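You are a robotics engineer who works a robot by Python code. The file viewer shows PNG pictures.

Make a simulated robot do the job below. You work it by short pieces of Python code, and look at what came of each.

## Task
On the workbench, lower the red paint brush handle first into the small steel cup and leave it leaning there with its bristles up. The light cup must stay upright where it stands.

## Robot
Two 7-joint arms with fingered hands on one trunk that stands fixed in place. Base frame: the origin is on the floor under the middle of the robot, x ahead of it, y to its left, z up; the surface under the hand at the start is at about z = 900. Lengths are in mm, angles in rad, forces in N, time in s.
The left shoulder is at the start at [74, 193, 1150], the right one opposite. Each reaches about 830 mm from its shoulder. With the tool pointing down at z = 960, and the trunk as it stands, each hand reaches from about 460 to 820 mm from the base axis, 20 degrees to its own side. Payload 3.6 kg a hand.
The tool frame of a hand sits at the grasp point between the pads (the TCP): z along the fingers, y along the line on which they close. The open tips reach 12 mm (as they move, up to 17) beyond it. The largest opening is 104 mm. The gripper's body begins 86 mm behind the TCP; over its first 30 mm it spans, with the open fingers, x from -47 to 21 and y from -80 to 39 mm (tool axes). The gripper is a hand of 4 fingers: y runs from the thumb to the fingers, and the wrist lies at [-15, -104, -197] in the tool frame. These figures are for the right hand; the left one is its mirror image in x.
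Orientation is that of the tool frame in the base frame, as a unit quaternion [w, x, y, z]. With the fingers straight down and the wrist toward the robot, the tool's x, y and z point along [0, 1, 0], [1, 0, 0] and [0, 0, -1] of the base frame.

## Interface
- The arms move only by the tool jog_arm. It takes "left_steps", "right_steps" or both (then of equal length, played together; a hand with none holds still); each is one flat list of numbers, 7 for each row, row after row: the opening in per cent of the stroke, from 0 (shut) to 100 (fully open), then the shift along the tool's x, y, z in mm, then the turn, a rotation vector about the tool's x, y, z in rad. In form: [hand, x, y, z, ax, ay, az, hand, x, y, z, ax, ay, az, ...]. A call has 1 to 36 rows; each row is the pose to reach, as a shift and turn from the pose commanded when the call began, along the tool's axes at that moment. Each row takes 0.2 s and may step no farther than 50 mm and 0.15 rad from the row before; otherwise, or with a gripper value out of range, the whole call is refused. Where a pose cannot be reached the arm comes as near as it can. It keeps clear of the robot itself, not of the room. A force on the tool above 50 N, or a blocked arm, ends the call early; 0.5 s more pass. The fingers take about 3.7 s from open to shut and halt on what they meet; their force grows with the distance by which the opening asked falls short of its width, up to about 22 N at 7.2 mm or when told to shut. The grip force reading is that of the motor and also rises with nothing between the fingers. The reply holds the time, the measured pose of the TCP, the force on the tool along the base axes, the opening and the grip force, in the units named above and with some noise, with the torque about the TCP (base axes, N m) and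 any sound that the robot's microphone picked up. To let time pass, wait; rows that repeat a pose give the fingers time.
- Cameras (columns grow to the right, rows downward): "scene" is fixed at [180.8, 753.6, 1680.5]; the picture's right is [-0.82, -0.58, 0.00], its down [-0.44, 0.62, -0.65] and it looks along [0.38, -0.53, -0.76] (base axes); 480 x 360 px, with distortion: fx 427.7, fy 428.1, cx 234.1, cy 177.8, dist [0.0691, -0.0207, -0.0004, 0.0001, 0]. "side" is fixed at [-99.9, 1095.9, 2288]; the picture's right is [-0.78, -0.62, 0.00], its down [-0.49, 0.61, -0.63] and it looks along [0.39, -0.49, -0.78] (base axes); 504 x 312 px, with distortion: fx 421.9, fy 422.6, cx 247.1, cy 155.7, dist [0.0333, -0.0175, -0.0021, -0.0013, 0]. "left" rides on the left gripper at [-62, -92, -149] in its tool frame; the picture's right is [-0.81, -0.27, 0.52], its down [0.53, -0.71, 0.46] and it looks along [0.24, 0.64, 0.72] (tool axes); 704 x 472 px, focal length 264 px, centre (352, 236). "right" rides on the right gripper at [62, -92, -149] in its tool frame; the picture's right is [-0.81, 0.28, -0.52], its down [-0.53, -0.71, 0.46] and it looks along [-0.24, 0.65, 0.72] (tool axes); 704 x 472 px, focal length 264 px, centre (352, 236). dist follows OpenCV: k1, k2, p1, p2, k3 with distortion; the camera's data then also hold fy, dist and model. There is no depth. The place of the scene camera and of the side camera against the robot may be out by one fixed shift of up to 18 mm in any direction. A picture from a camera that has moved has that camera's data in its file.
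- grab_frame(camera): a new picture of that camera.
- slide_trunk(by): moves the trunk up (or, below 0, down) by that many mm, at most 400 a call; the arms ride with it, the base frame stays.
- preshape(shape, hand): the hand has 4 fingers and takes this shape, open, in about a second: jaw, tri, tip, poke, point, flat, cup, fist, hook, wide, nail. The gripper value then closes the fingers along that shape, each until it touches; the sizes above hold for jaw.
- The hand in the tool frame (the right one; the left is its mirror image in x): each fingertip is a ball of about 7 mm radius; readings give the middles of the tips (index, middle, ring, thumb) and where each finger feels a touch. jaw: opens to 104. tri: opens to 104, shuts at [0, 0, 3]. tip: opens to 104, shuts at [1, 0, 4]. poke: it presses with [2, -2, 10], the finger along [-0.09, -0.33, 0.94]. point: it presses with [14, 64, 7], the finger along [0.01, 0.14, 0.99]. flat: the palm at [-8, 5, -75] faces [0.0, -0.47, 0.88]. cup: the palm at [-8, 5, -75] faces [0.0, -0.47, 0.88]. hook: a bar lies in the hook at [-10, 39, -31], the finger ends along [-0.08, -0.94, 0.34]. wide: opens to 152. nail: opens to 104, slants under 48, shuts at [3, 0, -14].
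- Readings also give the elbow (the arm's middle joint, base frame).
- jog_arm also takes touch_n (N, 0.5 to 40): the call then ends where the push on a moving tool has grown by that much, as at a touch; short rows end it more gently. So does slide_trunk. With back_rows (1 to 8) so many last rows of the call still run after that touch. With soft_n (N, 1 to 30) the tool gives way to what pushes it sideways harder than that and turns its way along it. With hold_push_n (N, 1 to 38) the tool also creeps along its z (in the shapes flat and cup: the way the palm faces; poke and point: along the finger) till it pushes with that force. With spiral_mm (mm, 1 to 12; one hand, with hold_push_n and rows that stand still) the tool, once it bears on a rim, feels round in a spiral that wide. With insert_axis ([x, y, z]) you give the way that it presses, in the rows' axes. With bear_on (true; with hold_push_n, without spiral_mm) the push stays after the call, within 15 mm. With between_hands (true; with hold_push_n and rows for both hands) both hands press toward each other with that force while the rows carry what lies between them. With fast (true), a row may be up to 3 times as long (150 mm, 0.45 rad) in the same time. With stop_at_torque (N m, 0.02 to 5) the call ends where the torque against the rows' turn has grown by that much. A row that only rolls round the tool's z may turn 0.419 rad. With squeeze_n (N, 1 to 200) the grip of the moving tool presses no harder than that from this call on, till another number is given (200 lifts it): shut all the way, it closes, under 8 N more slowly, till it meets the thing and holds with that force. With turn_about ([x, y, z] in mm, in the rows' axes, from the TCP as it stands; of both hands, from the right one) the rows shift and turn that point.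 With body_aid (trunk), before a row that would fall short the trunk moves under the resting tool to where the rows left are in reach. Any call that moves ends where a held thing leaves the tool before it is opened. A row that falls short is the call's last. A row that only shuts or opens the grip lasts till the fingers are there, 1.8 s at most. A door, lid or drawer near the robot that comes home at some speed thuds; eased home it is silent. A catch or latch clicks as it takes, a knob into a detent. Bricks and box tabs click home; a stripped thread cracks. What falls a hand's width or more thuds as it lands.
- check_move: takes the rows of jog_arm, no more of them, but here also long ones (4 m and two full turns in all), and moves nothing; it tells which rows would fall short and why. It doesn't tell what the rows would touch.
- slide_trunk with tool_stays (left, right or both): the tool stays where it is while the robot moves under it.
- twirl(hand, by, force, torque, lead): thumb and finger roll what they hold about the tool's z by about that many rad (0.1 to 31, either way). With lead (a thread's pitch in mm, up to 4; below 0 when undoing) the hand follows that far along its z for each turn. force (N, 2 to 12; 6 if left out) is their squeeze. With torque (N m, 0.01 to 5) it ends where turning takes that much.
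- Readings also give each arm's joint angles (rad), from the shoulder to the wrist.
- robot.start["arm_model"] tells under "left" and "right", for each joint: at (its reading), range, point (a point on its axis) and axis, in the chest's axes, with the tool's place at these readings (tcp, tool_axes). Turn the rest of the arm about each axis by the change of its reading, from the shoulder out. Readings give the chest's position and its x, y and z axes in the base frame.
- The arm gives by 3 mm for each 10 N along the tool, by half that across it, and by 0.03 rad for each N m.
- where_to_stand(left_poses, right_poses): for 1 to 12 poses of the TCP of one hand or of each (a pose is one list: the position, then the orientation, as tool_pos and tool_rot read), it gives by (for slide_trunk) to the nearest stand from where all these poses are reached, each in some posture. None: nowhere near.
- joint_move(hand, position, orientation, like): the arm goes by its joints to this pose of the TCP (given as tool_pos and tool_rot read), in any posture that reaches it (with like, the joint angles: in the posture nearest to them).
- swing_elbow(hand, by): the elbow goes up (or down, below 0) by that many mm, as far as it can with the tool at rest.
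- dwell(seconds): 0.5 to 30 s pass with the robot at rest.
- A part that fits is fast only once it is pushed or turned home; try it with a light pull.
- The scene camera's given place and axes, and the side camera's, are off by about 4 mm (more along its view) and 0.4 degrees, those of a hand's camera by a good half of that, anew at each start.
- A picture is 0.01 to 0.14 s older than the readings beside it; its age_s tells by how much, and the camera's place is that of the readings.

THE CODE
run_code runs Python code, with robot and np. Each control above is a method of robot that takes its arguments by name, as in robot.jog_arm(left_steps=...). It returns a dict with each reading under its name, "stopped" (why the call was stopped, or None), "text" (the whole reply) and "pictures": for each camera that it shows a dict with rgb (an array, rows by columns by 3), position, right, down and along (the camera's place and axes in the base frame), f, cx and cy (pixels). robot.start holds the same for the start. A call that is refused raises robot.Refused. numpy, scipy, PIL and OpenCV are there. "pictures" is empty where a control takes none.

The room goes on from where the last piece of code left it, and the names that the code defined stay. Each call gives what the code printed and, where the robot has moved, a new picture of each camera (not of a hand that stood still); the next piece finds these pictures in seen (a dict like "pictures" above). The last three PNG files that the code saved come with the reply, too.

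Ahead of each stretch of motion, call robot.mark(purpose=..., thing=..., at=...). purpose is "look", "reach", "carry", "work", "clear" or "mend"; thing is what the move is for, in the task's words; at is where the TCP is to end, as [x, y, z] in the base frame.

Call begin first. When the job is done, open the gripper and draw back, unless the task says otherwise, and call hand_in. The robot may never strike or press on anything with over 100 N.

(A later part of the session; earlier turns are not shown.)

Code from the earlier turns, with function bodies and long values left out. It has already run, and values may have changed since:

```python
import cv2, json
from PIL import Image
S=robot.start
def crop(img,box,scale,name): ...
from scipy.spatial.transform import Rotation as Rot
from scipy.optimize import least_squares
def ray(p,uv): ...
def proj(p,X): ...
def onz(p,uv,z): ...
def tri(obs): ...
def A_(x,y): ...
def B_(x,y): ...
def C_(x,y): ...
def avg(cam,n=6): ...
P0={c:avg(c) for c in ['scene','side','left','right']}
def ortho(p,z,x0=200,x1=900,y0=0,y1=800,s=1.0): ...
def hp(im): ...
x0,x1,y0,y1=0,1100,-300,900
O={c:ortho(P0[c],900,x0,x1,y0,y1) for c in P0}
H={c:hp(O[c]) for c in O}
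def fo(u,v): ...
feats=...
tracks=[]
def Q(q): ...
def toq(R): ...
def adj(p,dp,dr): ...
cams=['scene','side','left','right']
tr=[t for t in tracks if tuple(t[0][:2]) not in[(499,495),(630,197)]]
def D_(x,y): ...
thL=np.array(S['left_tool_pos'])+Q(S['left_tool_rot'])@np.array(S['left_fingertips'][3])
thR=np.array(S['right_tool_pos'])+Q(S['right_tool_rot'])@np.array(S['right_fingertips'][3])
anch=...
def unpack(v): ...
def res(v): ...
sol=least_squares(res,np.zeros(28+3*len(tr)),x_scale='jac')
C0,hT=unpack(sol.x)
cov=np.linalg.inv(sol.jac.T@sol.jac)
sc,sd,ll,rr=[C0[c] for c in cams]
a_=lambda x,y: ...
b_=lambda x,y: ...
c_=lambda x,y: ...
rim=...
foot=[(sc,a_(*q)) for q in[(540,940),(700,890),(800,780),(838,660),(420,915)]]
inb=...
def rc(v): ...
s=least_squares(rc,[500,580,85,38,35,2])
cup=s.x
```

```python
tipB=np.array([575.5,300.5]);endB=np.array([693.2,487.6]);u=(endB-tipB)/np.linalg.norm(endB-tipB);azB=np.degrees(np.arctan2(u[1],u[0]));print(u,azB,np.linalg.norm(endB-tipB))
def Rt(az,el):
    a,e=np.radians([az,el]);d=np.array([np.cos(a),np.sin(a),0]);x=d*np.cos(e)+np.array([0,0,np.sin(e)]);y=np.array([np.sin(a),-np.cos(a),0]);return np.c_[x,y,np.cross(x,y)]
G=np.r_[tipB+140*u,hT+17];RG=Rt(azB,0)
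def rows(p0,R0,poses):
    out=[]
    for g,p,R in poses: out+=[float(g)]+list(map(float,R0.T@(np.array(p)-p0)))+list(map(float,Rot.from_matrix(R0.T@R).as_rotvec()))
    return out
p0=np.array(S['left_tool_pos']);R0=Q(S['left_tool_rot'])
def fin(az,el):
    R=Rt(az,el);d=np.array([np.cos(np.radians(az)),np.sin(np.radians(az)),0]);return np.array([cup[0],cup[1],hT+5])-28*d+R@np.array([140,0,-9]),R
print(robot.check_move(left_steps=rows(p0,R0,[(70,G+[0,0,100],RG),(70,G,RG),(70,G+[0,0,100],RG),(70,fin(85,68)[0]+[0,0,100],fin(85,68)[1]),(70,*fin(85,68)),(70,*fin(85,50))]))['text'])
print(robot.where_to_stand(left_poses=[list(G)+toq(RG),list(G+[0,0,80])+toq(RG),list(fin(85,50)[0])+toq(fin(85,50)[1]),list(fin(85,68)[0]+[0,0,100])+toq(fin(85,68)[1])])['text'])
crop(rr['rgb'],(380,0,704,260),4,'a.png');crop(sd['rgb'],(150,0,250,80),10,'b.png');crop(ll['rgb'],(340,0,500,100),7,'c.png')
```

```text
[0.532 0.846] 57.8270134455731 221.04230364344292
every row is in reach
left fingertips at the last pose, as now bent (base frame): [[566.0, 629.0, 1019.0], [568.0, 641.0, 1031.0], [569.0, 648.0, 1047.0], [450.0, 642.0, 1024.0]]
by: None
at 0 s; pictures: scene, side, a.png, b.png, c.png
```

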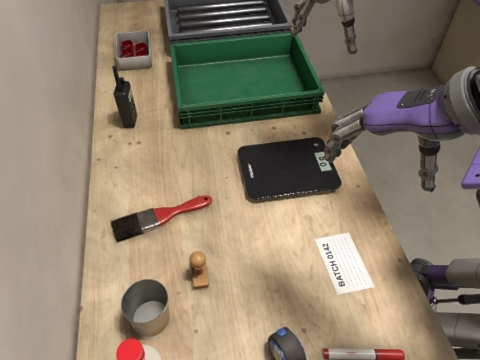

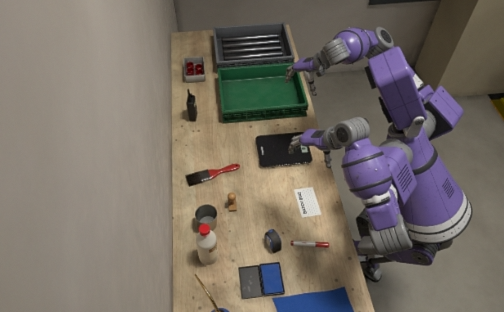

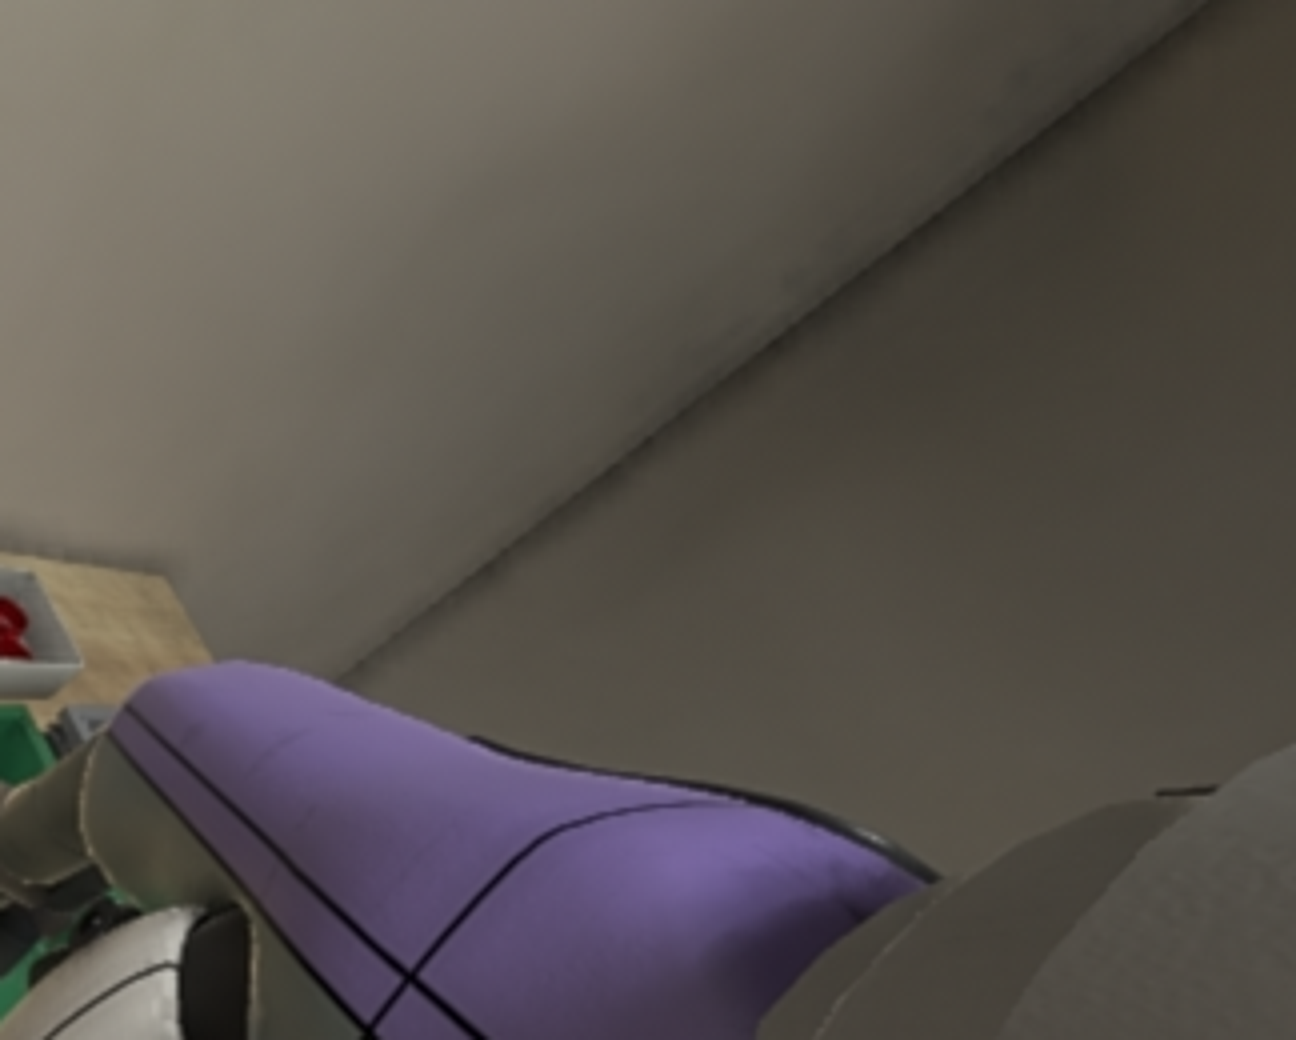

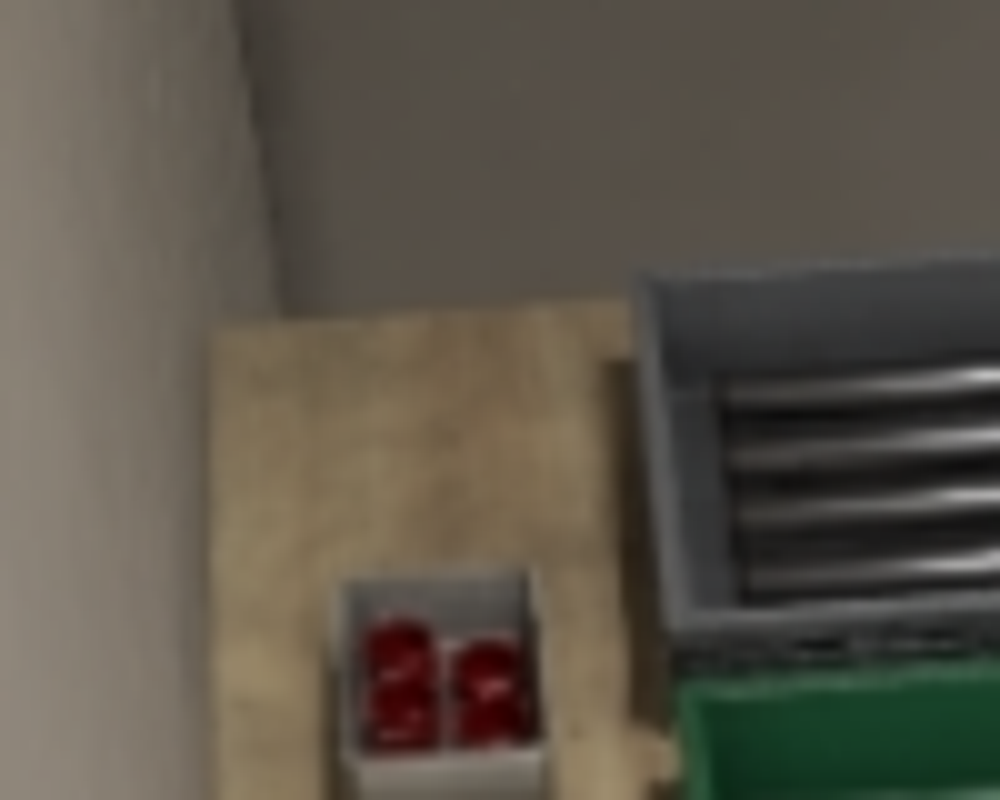

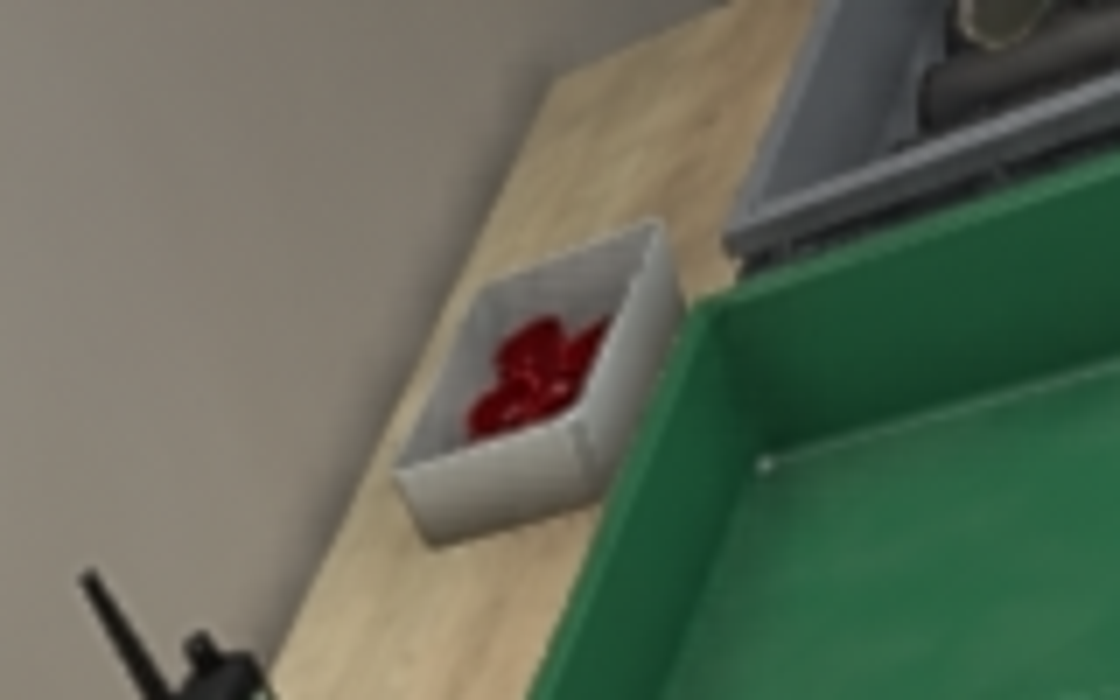

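```python
def line2(p,uv):
    o,d=ray(p,uv);return o[:2],d[:2]/np.linalg.norm(d[:2])
for ua in[(380+345/4-.5,678/4-.5),(380+1205/4-.5,0)]:
  for ub in[(150+23.5-.5,0),(150+28.3-.5,31-.5)]:
    (o1,d1),(o2,d2)=line2(rr,ua),line2(sd,ub);t=np.linalg.solve(np.c_[d1,-d2],o2-o1);X=o1+t[0]*d1;print(X,X.sum())
print(onz(sd,(150+21-.5,33-.5),hT),onz(rr,(380+163/4-.5,577/4-.5),hT))
for nm,(p,R) in dict(G=(G,RG),Gup=(G+[0,0,80],RG),f50=fin(85,50),f68=fin(85,68),f68u=(fin(85,68)[0]+[0,0,100],fin(85,68)[1])).items():
    print(nm,p,robot.where_to_stand(left_poses=[list(p)+toq(R)])['text'])
AM=S['arm_model']['left']
def fk(q,r=S):
    cp=np.array(r['chest position']);CA=np.array(r['chest axes']).T
    R=np.eye(3);t=np.zeros(3);pts=[]
    for i in range(7):
        a=np.array(AM['axis'][i]);p=np.array(AM['point'][i]);pts.append(cp+CA@(R@p+t))
        Ri=Rot.from_rotvec(a*(q[i]-AM['at'][i])).as_matrix()
        t=t+R@(p-Ri@p);R=R@Ri
    return cp+CA@(R@np.array(AM['tcp'])+t),CA@R@np.array(AM['tool_axes']).T,np.array(pts)
print(fk(AM['at']))
lo,hi=np.array(AM['range']).T
def ik(p,R,q0):
    def f(q):
        a,b,_=fk(q);return np.r_[a-p,300*Rot.from_matrix(b@R.T).as_rotvec(),2*(q-q0)]
    s=least_squares(f,np.clip(q0,lo+1e-3,hi-1e-3),bounds=(lo,hi));return s.x,np.linalg.norm(s.fun[:6])
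def lerp(a,b,t): return a[0]+(b[0]-a[0])*t, a[1]@Rot.from_rotvec(t*Rot.from_matrix(a[1].T@b[1]).as_rotvec()).as_matrix()
q=np.array(AM['at']);W=[(p0,R0),(G+[0,0,100],RG),(G,RG),(G+[0,0,100],RG),(fin(85,68)[0]+[0,0,100],fin(85,68)[1]),fin(85,68),fin(85,50)]
for a,b in zip(W,W[1:]):
    for t in np.linspace(0,1,11)[1:]: q,e=ik(*lerp(a,b,t),q)
    print(q,round(e,2),'elbow',fk(q)[2][3],'wrist',fk(q)[2][5])
```

```text
[1868.108 -597.783] 1270.324530071817
[1863.574 -595.584] 1267.9901703960004
[1843.873 -576.814] 1267.0595773106204
[1839.469 -574.705] 1264.7638999286874
[1436.586 -172.614  905.893] [1441.711 -172.147  905.893]
G [650.047 419.002 922.893] by: -100.0
Gup [ 650.047  419.002 1002.893] by: None
f50 [ 509.017  633.691 1023.924] by: 0.0
f68 [ 505.618  594.843 1044.07 ] by: 0.0
f68u [ 505.618  594.843 1144.07 ] by: 0.0
(array([ 256.792,  333.8  , 1259.264]), array([[-0.002,  1.   ,  0.002],
       [ 1.   ,  0.002,  0.   ],
       [ 0.   ,  0.002, -1.   ]]), array([[  74.31 ,  124.9  , 1149.456],
       [  74.31 ,  192.9  , 1149.456],
       [  30.093,  268.9  , 1181.58 ],
       [ -56.226,  446.   , 1280.244],
       [   7.905,  428.7  , 1350.592],
       [ 151.892,  348.6  , 1456.318],
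       [ 185.122,  348.7  , 1412.485]]))
[-0.621  2.337  0.772  0.741  2.623 -1.053 -0.923] 0.05 elbow [ 292.551  403.652 1227.944] wrist [ 569.58   487.293 1220.176]
[-0.818  2.307  0.814  0.783  2.673 -0.878 -1.023] 0.0 elbow [ 297.886  409.895 1183.113] wrist [ 569.633  487.323 1120.184]
[-0.621  2.337  0.772  0.74   2.623 -1.053 -0.924] 0.0 elbow [ 292.622  403.596 1227.895] wrist [ 569.627  487.325 1220.179]
[ 0.434  2.266 -0.219  1.892  0.653 -0.866  0.575] 0.01 elbow [ 118.268  436.617 1341.484] wrist [ 386.062  427.392 1231.925]
[ 0.236  2.075 -0.172  1.928  0.356 -0.999  0.746] 0.0 elbow [ 142.134  468.496 1282.313] wrist [ 386.055  427.396 1131.928]
[ 0.289  2.1   -0.266  1.682  0.747 -0.574  0.592] 0.0 elbow [ 135.362  466.172 1290.167] wrist [ 392.575  501.919 1162.238]
at 0 s; pictures: scene, side
```

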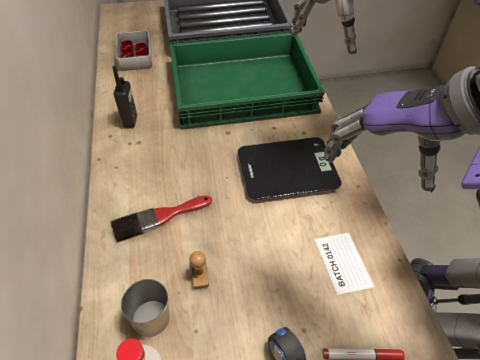

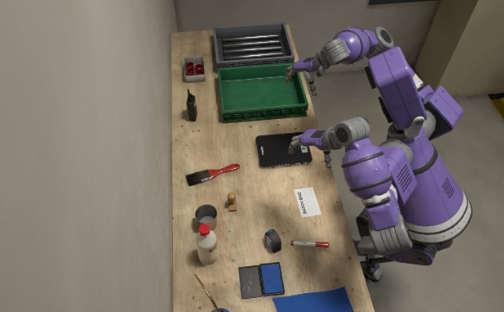

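```python
cmd=dict(p=p0.copy(),R=R0.copy(),g=100.)
last=S
def ease(n):
    t=np.arange(1,n+1)/n;return (1-np.cos(np.pi*t))/2
def show(r):
    print('stopped',r['stopped'],'t',r['time'])
    for k in r:
        if k.startswith('left') or k in('chest position','sound'):print(' ',k,r[k])
def go(poses,**kw):
    global last
    r=robot.jog_arm(left_steps=rows(cmd['p'],cmd['R'],poses),**kw);last=r
    if r['stopped']: cmd.update(p=np.array(r['left_tool_pos']),R=Q(r['left_tool_rot']),g=poses[-1][0])
    else: cmd.update(p=np.array(poses[-1][1],float),R=poses[-1][2],g=poses[-1][0])
    return r
def line(p,R,g,n):
    a=(cmd['p'],cmd['R']);return [(cmd['g']+(g-cmd['g'])*t,*lerp(a,(np.array(p,float),R),t)) for t in ease(n)]
G=np.r_[tipB+139*u,hT+17]
pre=G+[0,0,55]
# gentle arc: out first, then down onto the brush
c1=np.array([560,400,1130.]);poses=[]
for t in ease(19):
    p=(1-t)**2*p0+2*t*(1-t)*c1+t*t*pre
    poses.append((100-32*t,p,lerp((p0,R0),(pre,RG),t)[1]))
print(max(np.linalg.norm(a[1]-b[1]) for a,b in zip(poses,poses[1:])))
ck=robot.check_move(left_steps=rows(p0,R0,poses))['text'];print(ck)
if ck.startswith('every row'):
    robot.mark(purpose='reach',thing='red paint brush',at=list(map(float,G)))
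    r=go(poses);print(r['text'])
```

```text
42.71376121072522
every row is in reach
left fingertips at the last pose, as now bent (base frame): [[695.0, 384.0, 976.0], [705.0, 398.0, 975.0], [715.0, 412.0, 979.0], [599.0, 452.0, 977.0]]
time: 4.2
left_tool_pos: [649.8, 420.9, 979.5]
left_tool_rot: [-0.002, 0.874, 0.485, -0.001]
left_contact_force: [0.5, -0.1, -0.6]
left_moment: [0.02, -0.01, 0.01]
left_opening: 73.3
left_grip_force: 0.0
left_shape: jaw
left_fingertips: [[-5.9, 43.3, 4.9], [11.4, 42.1, 3.4], [26.5, 42.6, -0.4], [-0.1, -43.8, 2.8]]
left_joint angles: [-0.737, 2.295, 0.895, 0.773, 2.529, -0.99, -0.918]
left_elbow: [292.5, 407.4, 1205.4]
right_tool_pos: [480.9, 55.8, 1222.0]
right_tool_rot: [0.0, 0.707, 0.707, 0.0]
right_contact_force: [0.1, 0.6, -0.6]
right_moment: [0.03, 0.01, 0.02]
right_opening: 103.6
right_grip_force: 0.2
right_shape: jaw
right_fingertips: [[6.1, 57.9, 2.9], [-10.9, 59.5, 4.1], [-27.2, 59.0, 0.1], [0.0, -58.5, 1.4]]
right_joint angles: [2.592, 0.192, -1.292, 1.564, -1.714, 1.82, -1.806]
right_elbow: [343.2, -224.4, 1309.5]
left joints allow a turn about the tool's z of: [0.175, -2.094]
trunk travel left (down, up): [-384.0, 152.0]
chest position: [56.9, 0.3, 1159.5]
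chest axes: [[0.8706, 0.0, -0.4919], [0.0, 1.0, 0.0], [0.4919, 0.0, 0.8706]]
at 4 s; pictures: scene, left, side
```

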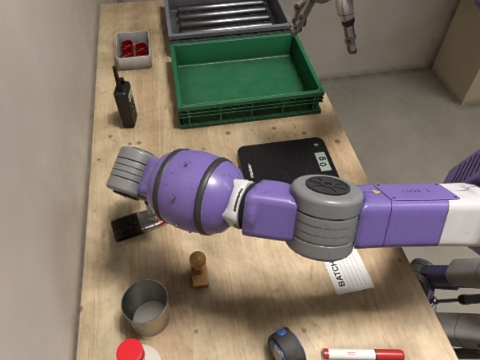

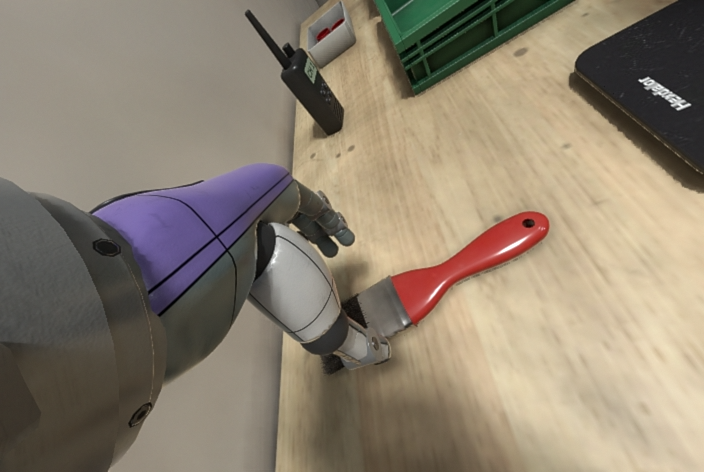

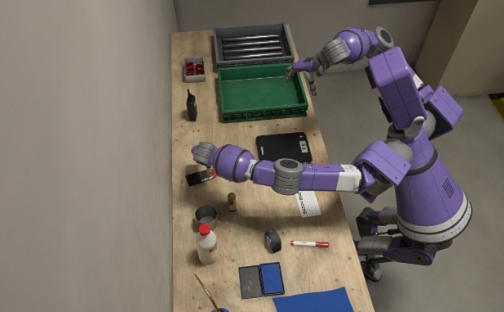

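```python
def avg(cam,n=6):
    ps=[robot.grab_frame(camera=cam)['pictures'][cam] for i in range(n)]
    p=dict(ps[-1]);p['rgb']=np.clip(np.mean([q['rgb'].astype(float) for q in ps],0),0,255).astype(np.uint8)
    for k in('position','right','down','along'):p[k]=np.mean([q[k] for q in ps],0)
    return p
L1=avg('left');print(L1['position'],seen['left']['position'],L1['along'],seen['left']['along'])
V=dict(P0);V['L1']=L1
def match(pa,pb,x,y,z,w=16,m=8):
    n=w+m+25
    a=hp(ortho(pa,z,x-n-1,x+n,y-n-1,y+n));b=hp(ortho(pb,z,x-n-1,x+n,y-n-1,y+n))
    R=cv2.matchTemplate(b[25:-25,25:-25],a[n-w:n+w+1,n-w:n+w+1],cv2.TM_CCOEFF_NORMED)
    i,j=np.unravel_index(R.argmax(),R.shape)
    if not(0<i<2*m and 0<j<2*m):return None
    di=i-m+.5*(R[i-1,j]-R[i+1,j])/(R[i-1,j]-2*R[i,j]+R[i+1,j]);dj=j-m+.5*(R[i,j-1]-R[i,j+1])/(R[i,j-1]-2*R[i,j]+R[i,j+1])
    return proj(pb,[x-di,y-dj,z])[0],R.max(),(-di,-dj)
TR=[[tr[n][0]+sol.x[28+3*n:31+3*n],dict(tr[n][1]),tr[n][2]] for n in range(len(tr))]
for X,t,pl in TR:
    uv=proj(L1,X)[0]
    if pl and (X-L1['position'])@L1['along']>0 and 0<uv[0]<704 and 0<uv[1]<472:
        m=match(C0['right'],L1,X[0],X[1],hT);print(X,m)
        if m and m[1]>.8:t['L1']=m[0]
Image.fromarray(np.hstack([ortho(L1,hT,450,900,100,560,.6),ortho(C0['right'],hT,450,900,100,560,.6)])).save('o.png')
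crop(L1['rgb'],(310,190,570,390),5,'a.png')
```

```text
[ 539.3  415.3 1129.4] [ 539.3  415.3 1129.4] [ 0.674 -0.132 -0.727] [ 0.674 -0.132 -0.727]
[828.082 351.644 905.87 ] (array([324.489, 201.19 ]), np.float32(0.31230965), (np.float64(-2.575536549091339), np.float64(-3.6950771808624268)))
[850.572 264.771 905.898] (array([344.84 , 151.034]), np.float32(0.9943611), (np.float64(2.4065406024456024), np.float64(-0.9787667877972126)))
[681.05   97.126 905.897] (array([519.54 ,  51.778]), np.float32(0.9982046), (np.float64(3.0739299580454826), np.float64(-0.9105798229575157)))
[635.763  51.715 905.91 ] (array([587.806,  12.18 ]), np.float32(0.48510453), (np.float64(2.406644821166992), np.float64(-2.893099494278431)))
[880.04  353.765 905.888] None
at 4 s; pictures: o.png, a.png
```

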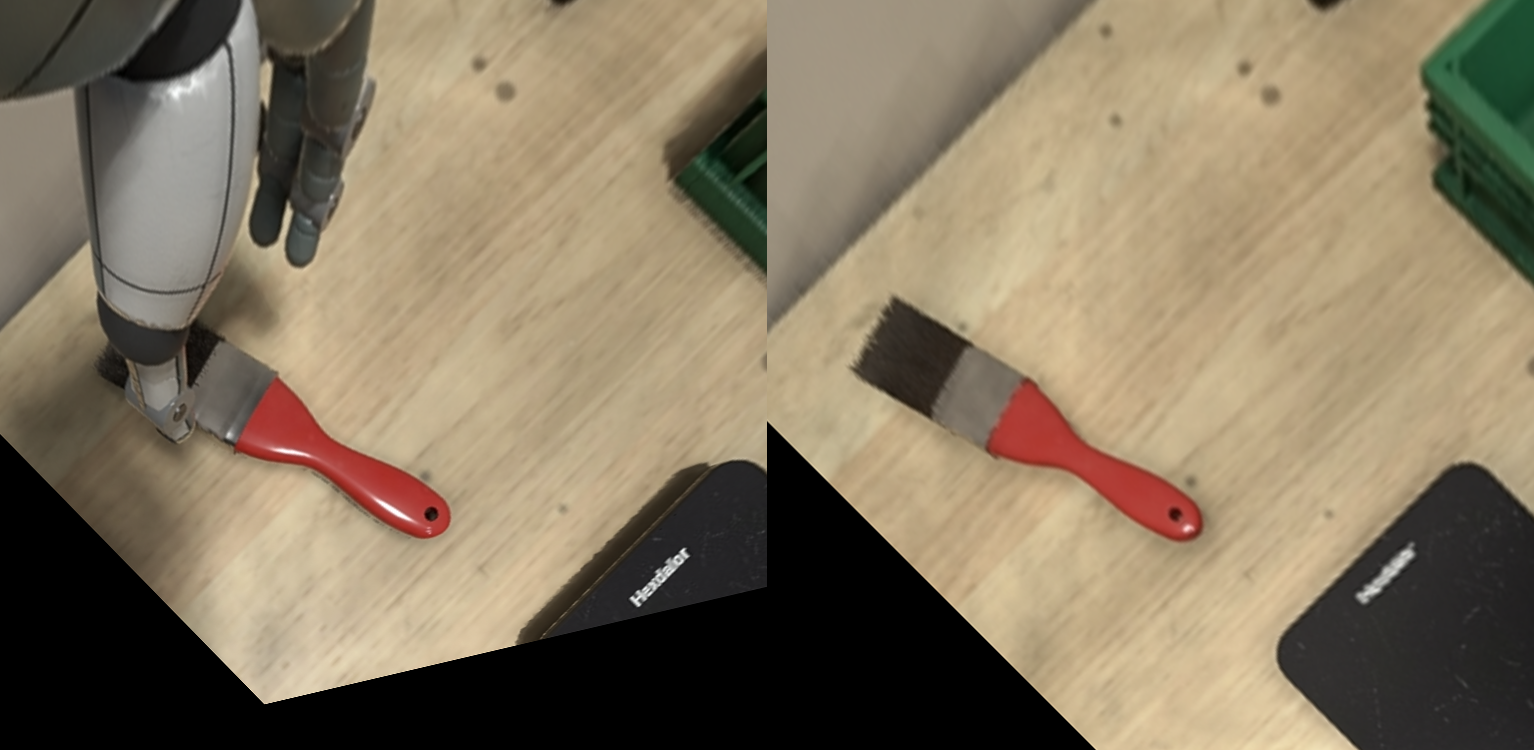

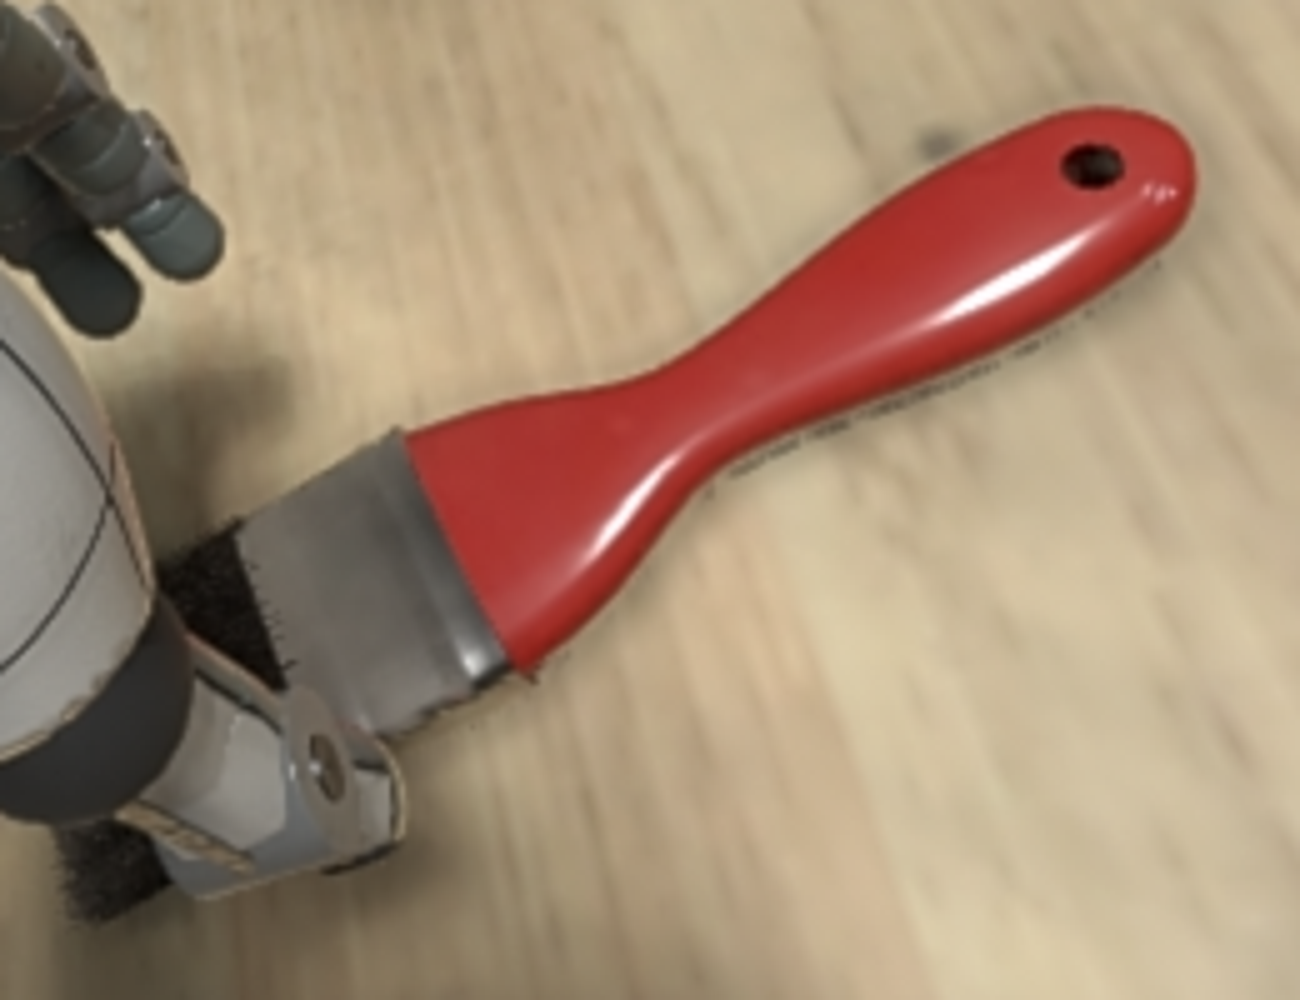

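```python
for (x,y) in[(592,222),(555,270),(700,300),(760,250),(700,200),(780,190),(540,400),(500,440),(530,340),(650,260)]:
    t={'right':proj(C0['right'],[x,y,hT])[0]};s=''
    for c,p in dict(L1=L1,left=C0['left'],scene=C0['scene']).items():
        m=match(C0['right'],p,x,y,hT,w=20)
        if m and m[1]>.78:t[c]=m[0];s+=f' {c} {m[2][0]:.1f},{m[2][1]:.1f} ({m[1]:.2f})'
    print(x,y,s)
    if len(t)>2:TR.append([np.array([x,y,hT]),t,True])
E_=lambda x,y:(310+x/5-.5,190+y/5-.5)
iH=len(tr)-2;TR[iH][1]['L1']=E_(1092,165)
def camof(k): return k if k in cams else {'L':'left','S':'scene','D':'side','R':'right'}[k[0]]
def corr(p,c,v):
    i=cams.index(c)
    M=np.c_[p['right'],p['down'],p['along']]
    return adj(p,M@v[6*i:6*i+3]+(v[24:27] if i<2 else 0),M@v[6*i+3:6*i+6])
def BA(hp_=(900,8)):
    lv=[k for k in V if camof(k)=='left'];n0=28+6*len(lv)
    def un(v):
        C={k:corr(V[k],camof(k),v) for k in V}
        for j,k in enumerate(lv):C[k]=adj(C[k],v[28+6*j:31+6*j],v[31+6*j:34+6*j])
        return C,900+v[27]
    def res(v):
        C,h=un(v);r=[]
        for i in range(4):
            k=1 if i<2 else .55
            r+=list(v[6*i:6*i+3]/(np.array([3,3,4.5])*k))+list(v[6*i+3:6*i+6]/(0.005*k))
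        r+=list(v[24:27]/9)+[(h-hp_[0])/hp_[1]]
        for j in range(len(lv)):r+=list(v[28+6*j:31+6*j]/.4)+list(v[31+6*j:34+6*j]/.001)
        for n,(X,t,pl) in enumerate(TR):
            Y=X+v[n0+3*n:n0+3+3*n]
            if pl:r.append((Y[2]-h)/0.2)
            for c in t:r+=list((proj(C[c],Y)[0]-t[c])/0.3)
        for X,c,uv in anch:r+=list((proj(C[c],X)[0]-uv)/1.2)
        return np.array(r)
    s=least_squares(res,np.zeros(n0+3*len(TR)),x_scale='jac',loss='soft_l1',f_scale=2)
    cov=np.linalg.inv(s.jac.T@s.jac);C,h=un(s.x)
    print('cost',s.cost,'h',h,'+-',np.sqrt(cov[27,27]));print(s.x[:27].reshape(-1,3))
    return s.x,C,h,[TR[n][0]+s.x[n0+3*n:n0+3+3*n] for n in range(len(TR))]
vb,C,hT,PT=BA();print('hole',PT[iH])
w_=np.array([u[1],-u[0]])
for nm,q,z in[('tip',(1192,150),7),('fA',(402,430),9),('fB',(535,682),3),('gA',(240,520),9),('gB',(395,742),3),('nA',(680,355),9),('nB',(725,470),4),('wA',(925,175),9),('wB',(1010,340),4)]:
    X=onz(C['L1'],E_(*q),hT+z);print(nm,X,(X[:2]-tipB)@u,(X[:2]-tipB)@w_)
for nm,q in dict(tip=(650,803),fA=(555,398),fB=(314,425),gA=(488,280),gB=(247,305),bA=(410,132),bB=(163,138)).items():
    X=onz(C['right'],C_(*q),hT+7);print(nm,X,(X[:2]-tipB)@u,(X[:2]-tipB)@w_)
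pt=np.array(last['left_tool_pos']);Rn=Q(last['left_tool_rot'])
print([ (proj(C['L1'],pt+Rn@np.array(f))[0]+.5-[310,190])*5 for f in last['left_fingertips']])
```

```text
592 222  L1 3.2,-0.6 (0.97) left 0.6,0.2 (0.98) scene 0.1,0.7 (0.96)
555 270  L1 3.0,-0.8 (0.94) left 0.3,0.2 (0.99) scene 0.1,1.2 (0.98)
700 300  L1 2.9,-1.0 (0.99) left 0.4,0.3 (0.98) scene -0.1,0.9 (0.99)
760 250  L1 2.9,-1.1 (0.99) left 0.2,0.2 (0.98) scene 0.3,0.3 (0.99)
700 200  L1 3.1,-0.8 (0.97) left 0.1,0.1 (0.98) scene 0.1,0.3 (0.97)
780 190  L1 2.6,-1.2 (0.98) left -0.3,-0.4 (0.95) scene -0.7,-0.0 (0.96)
540 400  L1 2.9,-1.1 (0.84) left 0.1,1.0 (0.82) scene 2.9,-0.5 (0.82)
500 440 
530 340  L1 3.7,-1.3 (0.94) left 0.4,0.5 (0.98) scene 0.7,1.0 (0.98)
650 260  L1 3.2,-0.8 (0.99) left 0.3,0.3 (0.99) scene -0.0,0.8 (0.99)
cost 19.2550745319785 h 901.915440062808 +- 1.409286807018273
[[-1.179 -0.429  4.394]
 [ 0.001 -0.002  0.001]
 [ 0.269  0.846 -2.67 ]
 [-0.003  0.002  0.002]
 [ 0.676  1.545  1.502]
 [ 0.     0.001  0.001]
 [ 2.667 -1.357  1.702]
 [ 0.001  0.003  0.001]
 [ 7.097  3.394 -6.574]]
hole [588.863 308.365 916.192]
tip [579.599 297.86  908.915] -0.052159012128818766 4.875466048851555
fA [671.067 394.743 910.915] 130.6587404815213 30.71021778093106
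fB [627.614 420.215 904.915] 129.0821724659592 -19.63387858899073
gA [691.606 425.769 910.915] 167.85697406229195 31.574617545503884
gB [643.48  442.116 904.915] 156.06785026789916 -17.86558012386524
nA [631.896 359.972 910.915] 80.36903468317237 16.06832526533922
nB [617.495 373.784 905.915] 84.39181468133698 -3.4758656830847765
wA [611.298 314.998 910.915] 31.3333574314431 22.58156869942082
wB [589.644 335.536 905.915] 37.18748485734281 -6.68332908285191
tip [581.127 297.75  908.915] 0.6684077310915936 6.227608581143341
fA [671.026 395.153 908.915] 130.98339316835842 30.456653578468753
fB [627.346 420.766 908.915] 129.40500823477123 -20.154395695776085
gA [693.143 431.832 908.915] 173.80784983198927 29.646739741300692
gB [647.769 455.31  908.915] 169.5192459801685 -21.260907976405914
bA [722.754 478.365 908.915] 228.9625468180927 29.932982948447126
bB [678.443 503.778 908.915] 226.87815765580956 -21.105090775160434
[array([185.988, 252.014]), array([ 97.104, 309.777]), array([  9.87 , 345.926]), array([331.245, 804.925])]
at 4 s; pictures: none, as the robot has not moved
```

```python
tipB=tipB+5.5*w_
def sync(): cmd.update(p=np.array(last['left_tool_pos']),R=Q(last['left_tool_rot']))
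sync()
G=np.r_[tipB+142*u,913.5];print(G)
robot.mark(purpose='reach',thing='red paint brush',at=list(map(float,G)))
r=go(line(np.r_[G[:2],919],RG,60,6));show(r)
if not r['stopped']:
    sync();z0=cmd['p'][2];n=int(np.ceil(z0-909.5))
    r=go([(60,np.r_[cmd['p'][:2]+(G[:2]-cmd['p'][:2])*min(1,i/3),z0-i],cmd['R']) for i in range(1,n+1)],touch_n=2.5);print(r['text'])
```

```text
[655.767 417.766 913.5  ]
stopped None t 5.9
  left_tool_pos [653.7, 415.0, 918.4]
  left_tool_rot [0.001, 0.876, 0.482, 0.002]
  left_contact_force [-0.6, 0.2, 1.0]
  left_moment [0.03, 0.01, 0.02]
  left_opening 63.3
  left_grip_force 0.1
  left_shape jaw
  left_fingertips [[-6.6, 38.2, 3.8], [11.5, 39.5, 4.5], [27.6, 38.8, 0.7], [0.9, -39.1, 3.0]]
  left_joint angles [-0.887, 2.304, 0.949, 0.749, 2.571, -0.897, -1.0]
  left_elbow [300.0, 407.5, 1170.3]
  left joints allow a turn about the tool's z of [0.175, -0.873]
  chest position [57.0, 0.2, 1159.4]
time: 8.5
left_tool_pos: [658.3, 419.4, 912.7]
left_tool_rot: [0.0, 0.876, 0.482, 0.003]
left_contact_force: [0.4, -1.1, 0.7]
left_moment: [0.01, 0.01, 0.01]
left_opening: 63.0
left_grip_force: 0.0
left_shape: jaw
left_fingertips: [[-6.6, 38.2, 3.8], [11.2, 37.8, 3.1], [27.6, 38.8, 0.7], [-0.3, -38.2, 3.5]]
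left_joint angles: [-0.927, 2.328, 0.97, 0.686, 2.59, -0.915, -1.031]
left_elbow: [307.7, 402.1, 1166.4]
right_tool_pos: [481.0, 55.7, 1222.0]
right_tool_rot: [0.0, 0.707, 0.707, 0.0]
right_contact_force: [1.0, -0.4, -1.1]
right_moment: [-0.01, -0.03, 0.0]
right_opening: 103.6
right_grip_force: 0.0
right_shape: jaw
right_fingertips: [[6.1, 57.9, 2.9], [-10.9, 59.5, 4.1], [-27.2, 59.0, 0.1], [0.0, -58.5, 1.4]]
right_joint angles: [2.592, 0.192, -1.292, 1.564, -1.714, 1.82, -1.806]
right_elbow: [343.2, -224.4, 1309.5]
left joints allow a turn about the tool's z of: [0.0, -0.873]
trunk travel left (down, up): [-384.0, 152.0]
chest position: [56.9, 0.2, 1159.4]
chest axes: [[0.8706, 0.0, -0.492], [0.0, 1.0, 0.0001], [0.492, 0.0, 0.8706]]
stopped in row 9 (left hand): the force on the tool changed by as much as was asked; the commanded pose now lies on the row's line, as far along as the tool got
at 8 s; pictures: scene, left, side
```

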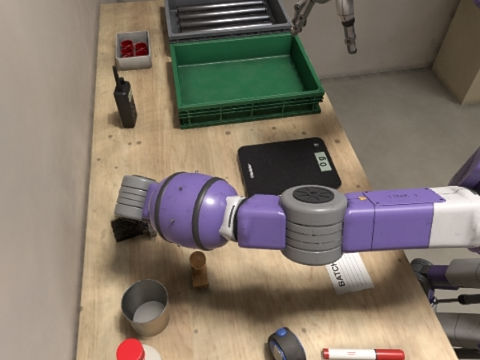

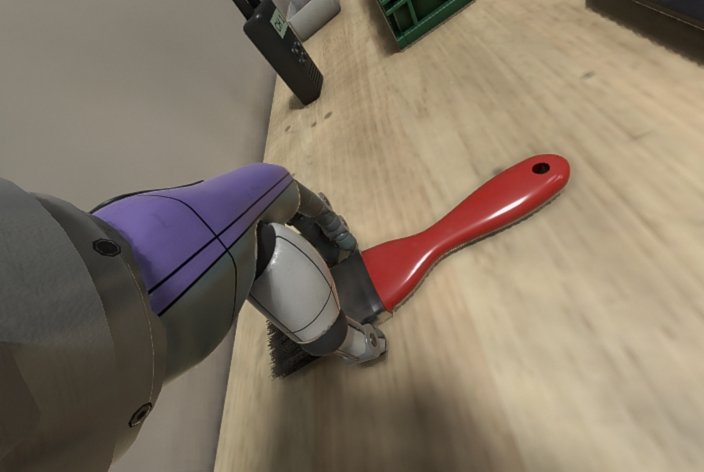

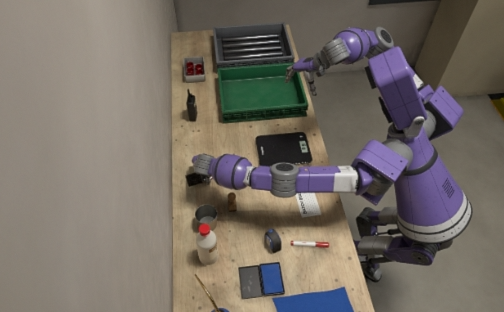

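```python
V['L2']=avg('left',4);r2=last
sync()
robot.mark(purpose='reach',thing='red paint brush',at=list(map(float,cmd['p'])))
r=go([(0,cmd['p'],cmd['R'])],squeeze_n=14);show(r)
```

```text
stopped None t 10.1
  left_tool_pos [658.3, 419.7, 912.8]
  left_tool_rot [0.0, 0.876, 0.482, 0.003]
  left_contact_force [0.0, 0.2, 0.8]
  left_mean force [-0.22, 0.26, 0.62]
  left_moment [0.02, -0.01, 0.02]
  left_opening 43.8
  left_grip_force 13.7
  left_shape jaw
  left_fingertips [[-5.6, 28.2, 4.7], [11.3, 27.1, 3.2], [28.0, 27.5, 1.1], [-1.0, -33.0, 2.7]]
  left_touch [[-6.5, 23.8, 4.5], [11.0, 23.1, 3.6], [27.0, 21.2, -0.1], [-0.5, -27.9, 3.5]]
  left_joint angles [-0.927, 2.328, 0.97, 0.684, 2.59, -0.915, -1.031]
  left_elbow [307.7, 402.1, 1166.4]
  left joints allow a turn about the tool's z of [0.0, -0.873]
  chest position [56.9, 0.3, 1159.4]
at 10 s; pictures: scene, left, side
```

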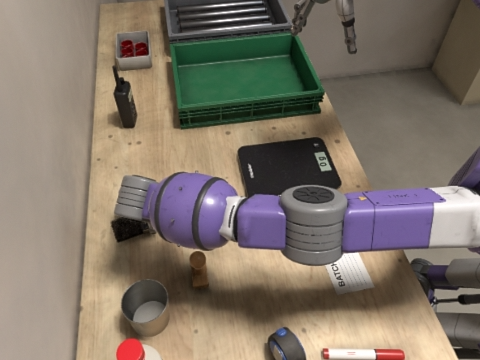

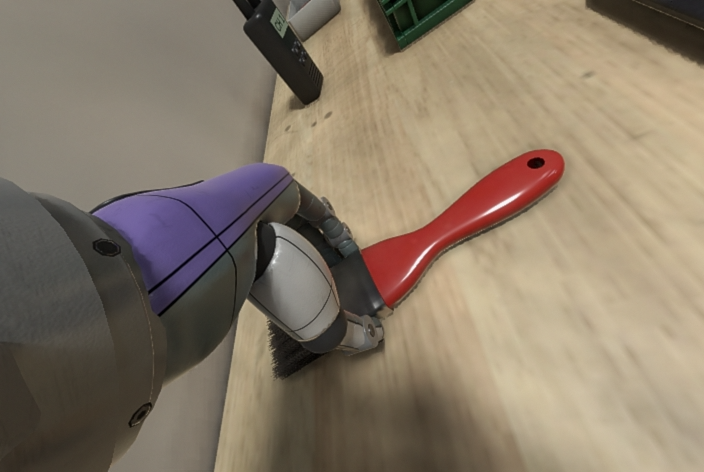

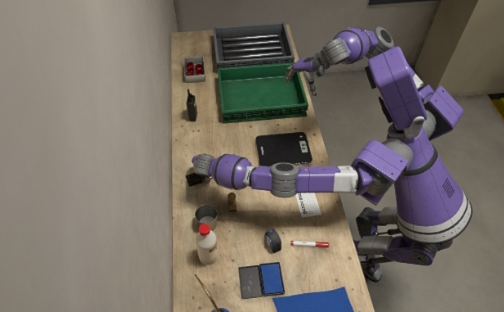

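```python
L3=avg('left',4);r3=last
L2c=corr(V['L2'],'left',vb)
for X,(X0,t,pl) in zip(PT,TR):
    uv=proj(L2c,X)[0]
    if pl and 'L1' in t and 10<uv[0]<694 and 10<uv[1]<462:
        m=match(C['L1'],L2c,X[0],X[1],hT)
        if m and m[1]>.85:t['L2']=m[0];print(X,np.round(m[2],1))
vb,C,hT,PT=BA((900.3,.5));print('hole',PT[iH])
def fitcup(extra_rim=[],extra_foot=[],extra_in=[]):
    m=lambda L:[(C['scene'] if p is sc else C['side'],uv) for p,uv in L]
    def rc(v):
        x,y,h,r1,r0,t=v
        return [np.linalg.norm(onz(p,uv,hT+h)[:2]-[x,y])-r1 for p,uv in m(rim)+extra_rim]+[np.linalg.norm(onz(p,uv,hT)[:2]-[x,y])-r0 for p,uv in m(foot)+extra_foot]+[np.linalg.norm(onz(p,uv,hT+t)[:2]-[x,y])-(r0-1) for p,uv in m(inb)+extra_in]+[(t-2)/2]
    return least_squares(rc,[500,580,85,38,35,2]).x
cup=fitcup();print('cup',cup)
cap=tri([(C['scene'],A_(236,1080)),(C['side'],b_(270,425)),(C['left'],(225,328))])[0];print('cap',cap)
for q in[(158,590),(440,560),(185,800),(455,800),(190,425),(352,425)]:
    o,d=line2(C['side'],b_(*q));print(q,abs(d[0]*(cap[1]-o[1])-d[1]*(cap[0]-o[0])))
edge=np.array([onz(C['right'],(0,83),hT),onz(C['right'],(260,120),hT),onz(C['scene'],(78,350),hT),onz(C['side'],(173,300),hT),onz(C['L1'],(276,465),hT),onz(C['L2'],(219,465),hT)]);print(edge,edge[:,:2].sum(1))
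crop(L3['rgb'],(310,130,590,380),5,'a.png');crop(V['L2']['rgb'],(310,130,590,380),5,'b.png')
```

```text
[855.654 262.704 901.913] [-3.4  1.6]
[595.345 220.301 901.881] [-1.4  2.1]
[704.073 298.566 901.905] [-2.4  1.5]
[764.576 248.012 901.921] [-2.7  2.2]
[704.099 197.802 901.904] [-2.1  2. ]
[784.301 187.289 901.926] [-2.7  2.4]
[653.838 258.462 901.892] [-1.8  2.2]
cost 23.55132379840945 h 900.4411907665277 +- 0.477264331576183
[[-1.204 -0.34   4.684]
 [ 0.001 -0.002  0.   ]
 [ 0.237  0.805 -3.098]
 [-0.003  0.003  0.002]
 [ 0.407  1.773  1.917]
 [-0.001  0.001  0.001]
 [ 2.26  -1.085  2.152]
 [ 0.001  0.002  0.001]
 [ 7.057  4.308 -6.296]]
hole [588.85  308.877 914.843]
cup [506.301 579.817  75.093  39.485  34.055   2.503]
cap [ 419.543  671.983 1098.252]
(158, 590) 31.322626577466053
(440, 560) 34.683834774562115
(185, 800) 34.83111776540255
(455, 800) 31.32626993653855
(190, 425) 17.258211514638162
(352, 425) 18.544157852298042
[[676.153 585.356 900.441]
 [970.22  298.777 900.441]
 [570.778 693.91  900.441]
 [404.899 861.04  900.441]
 [675.077 590.606 900.441]
 [684.107 575.244 900.441]] [1261.508 1268.997 1264.688 1265.938 1265.683 1259.351]
at 10 s; pictures: a.png, b.png
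```

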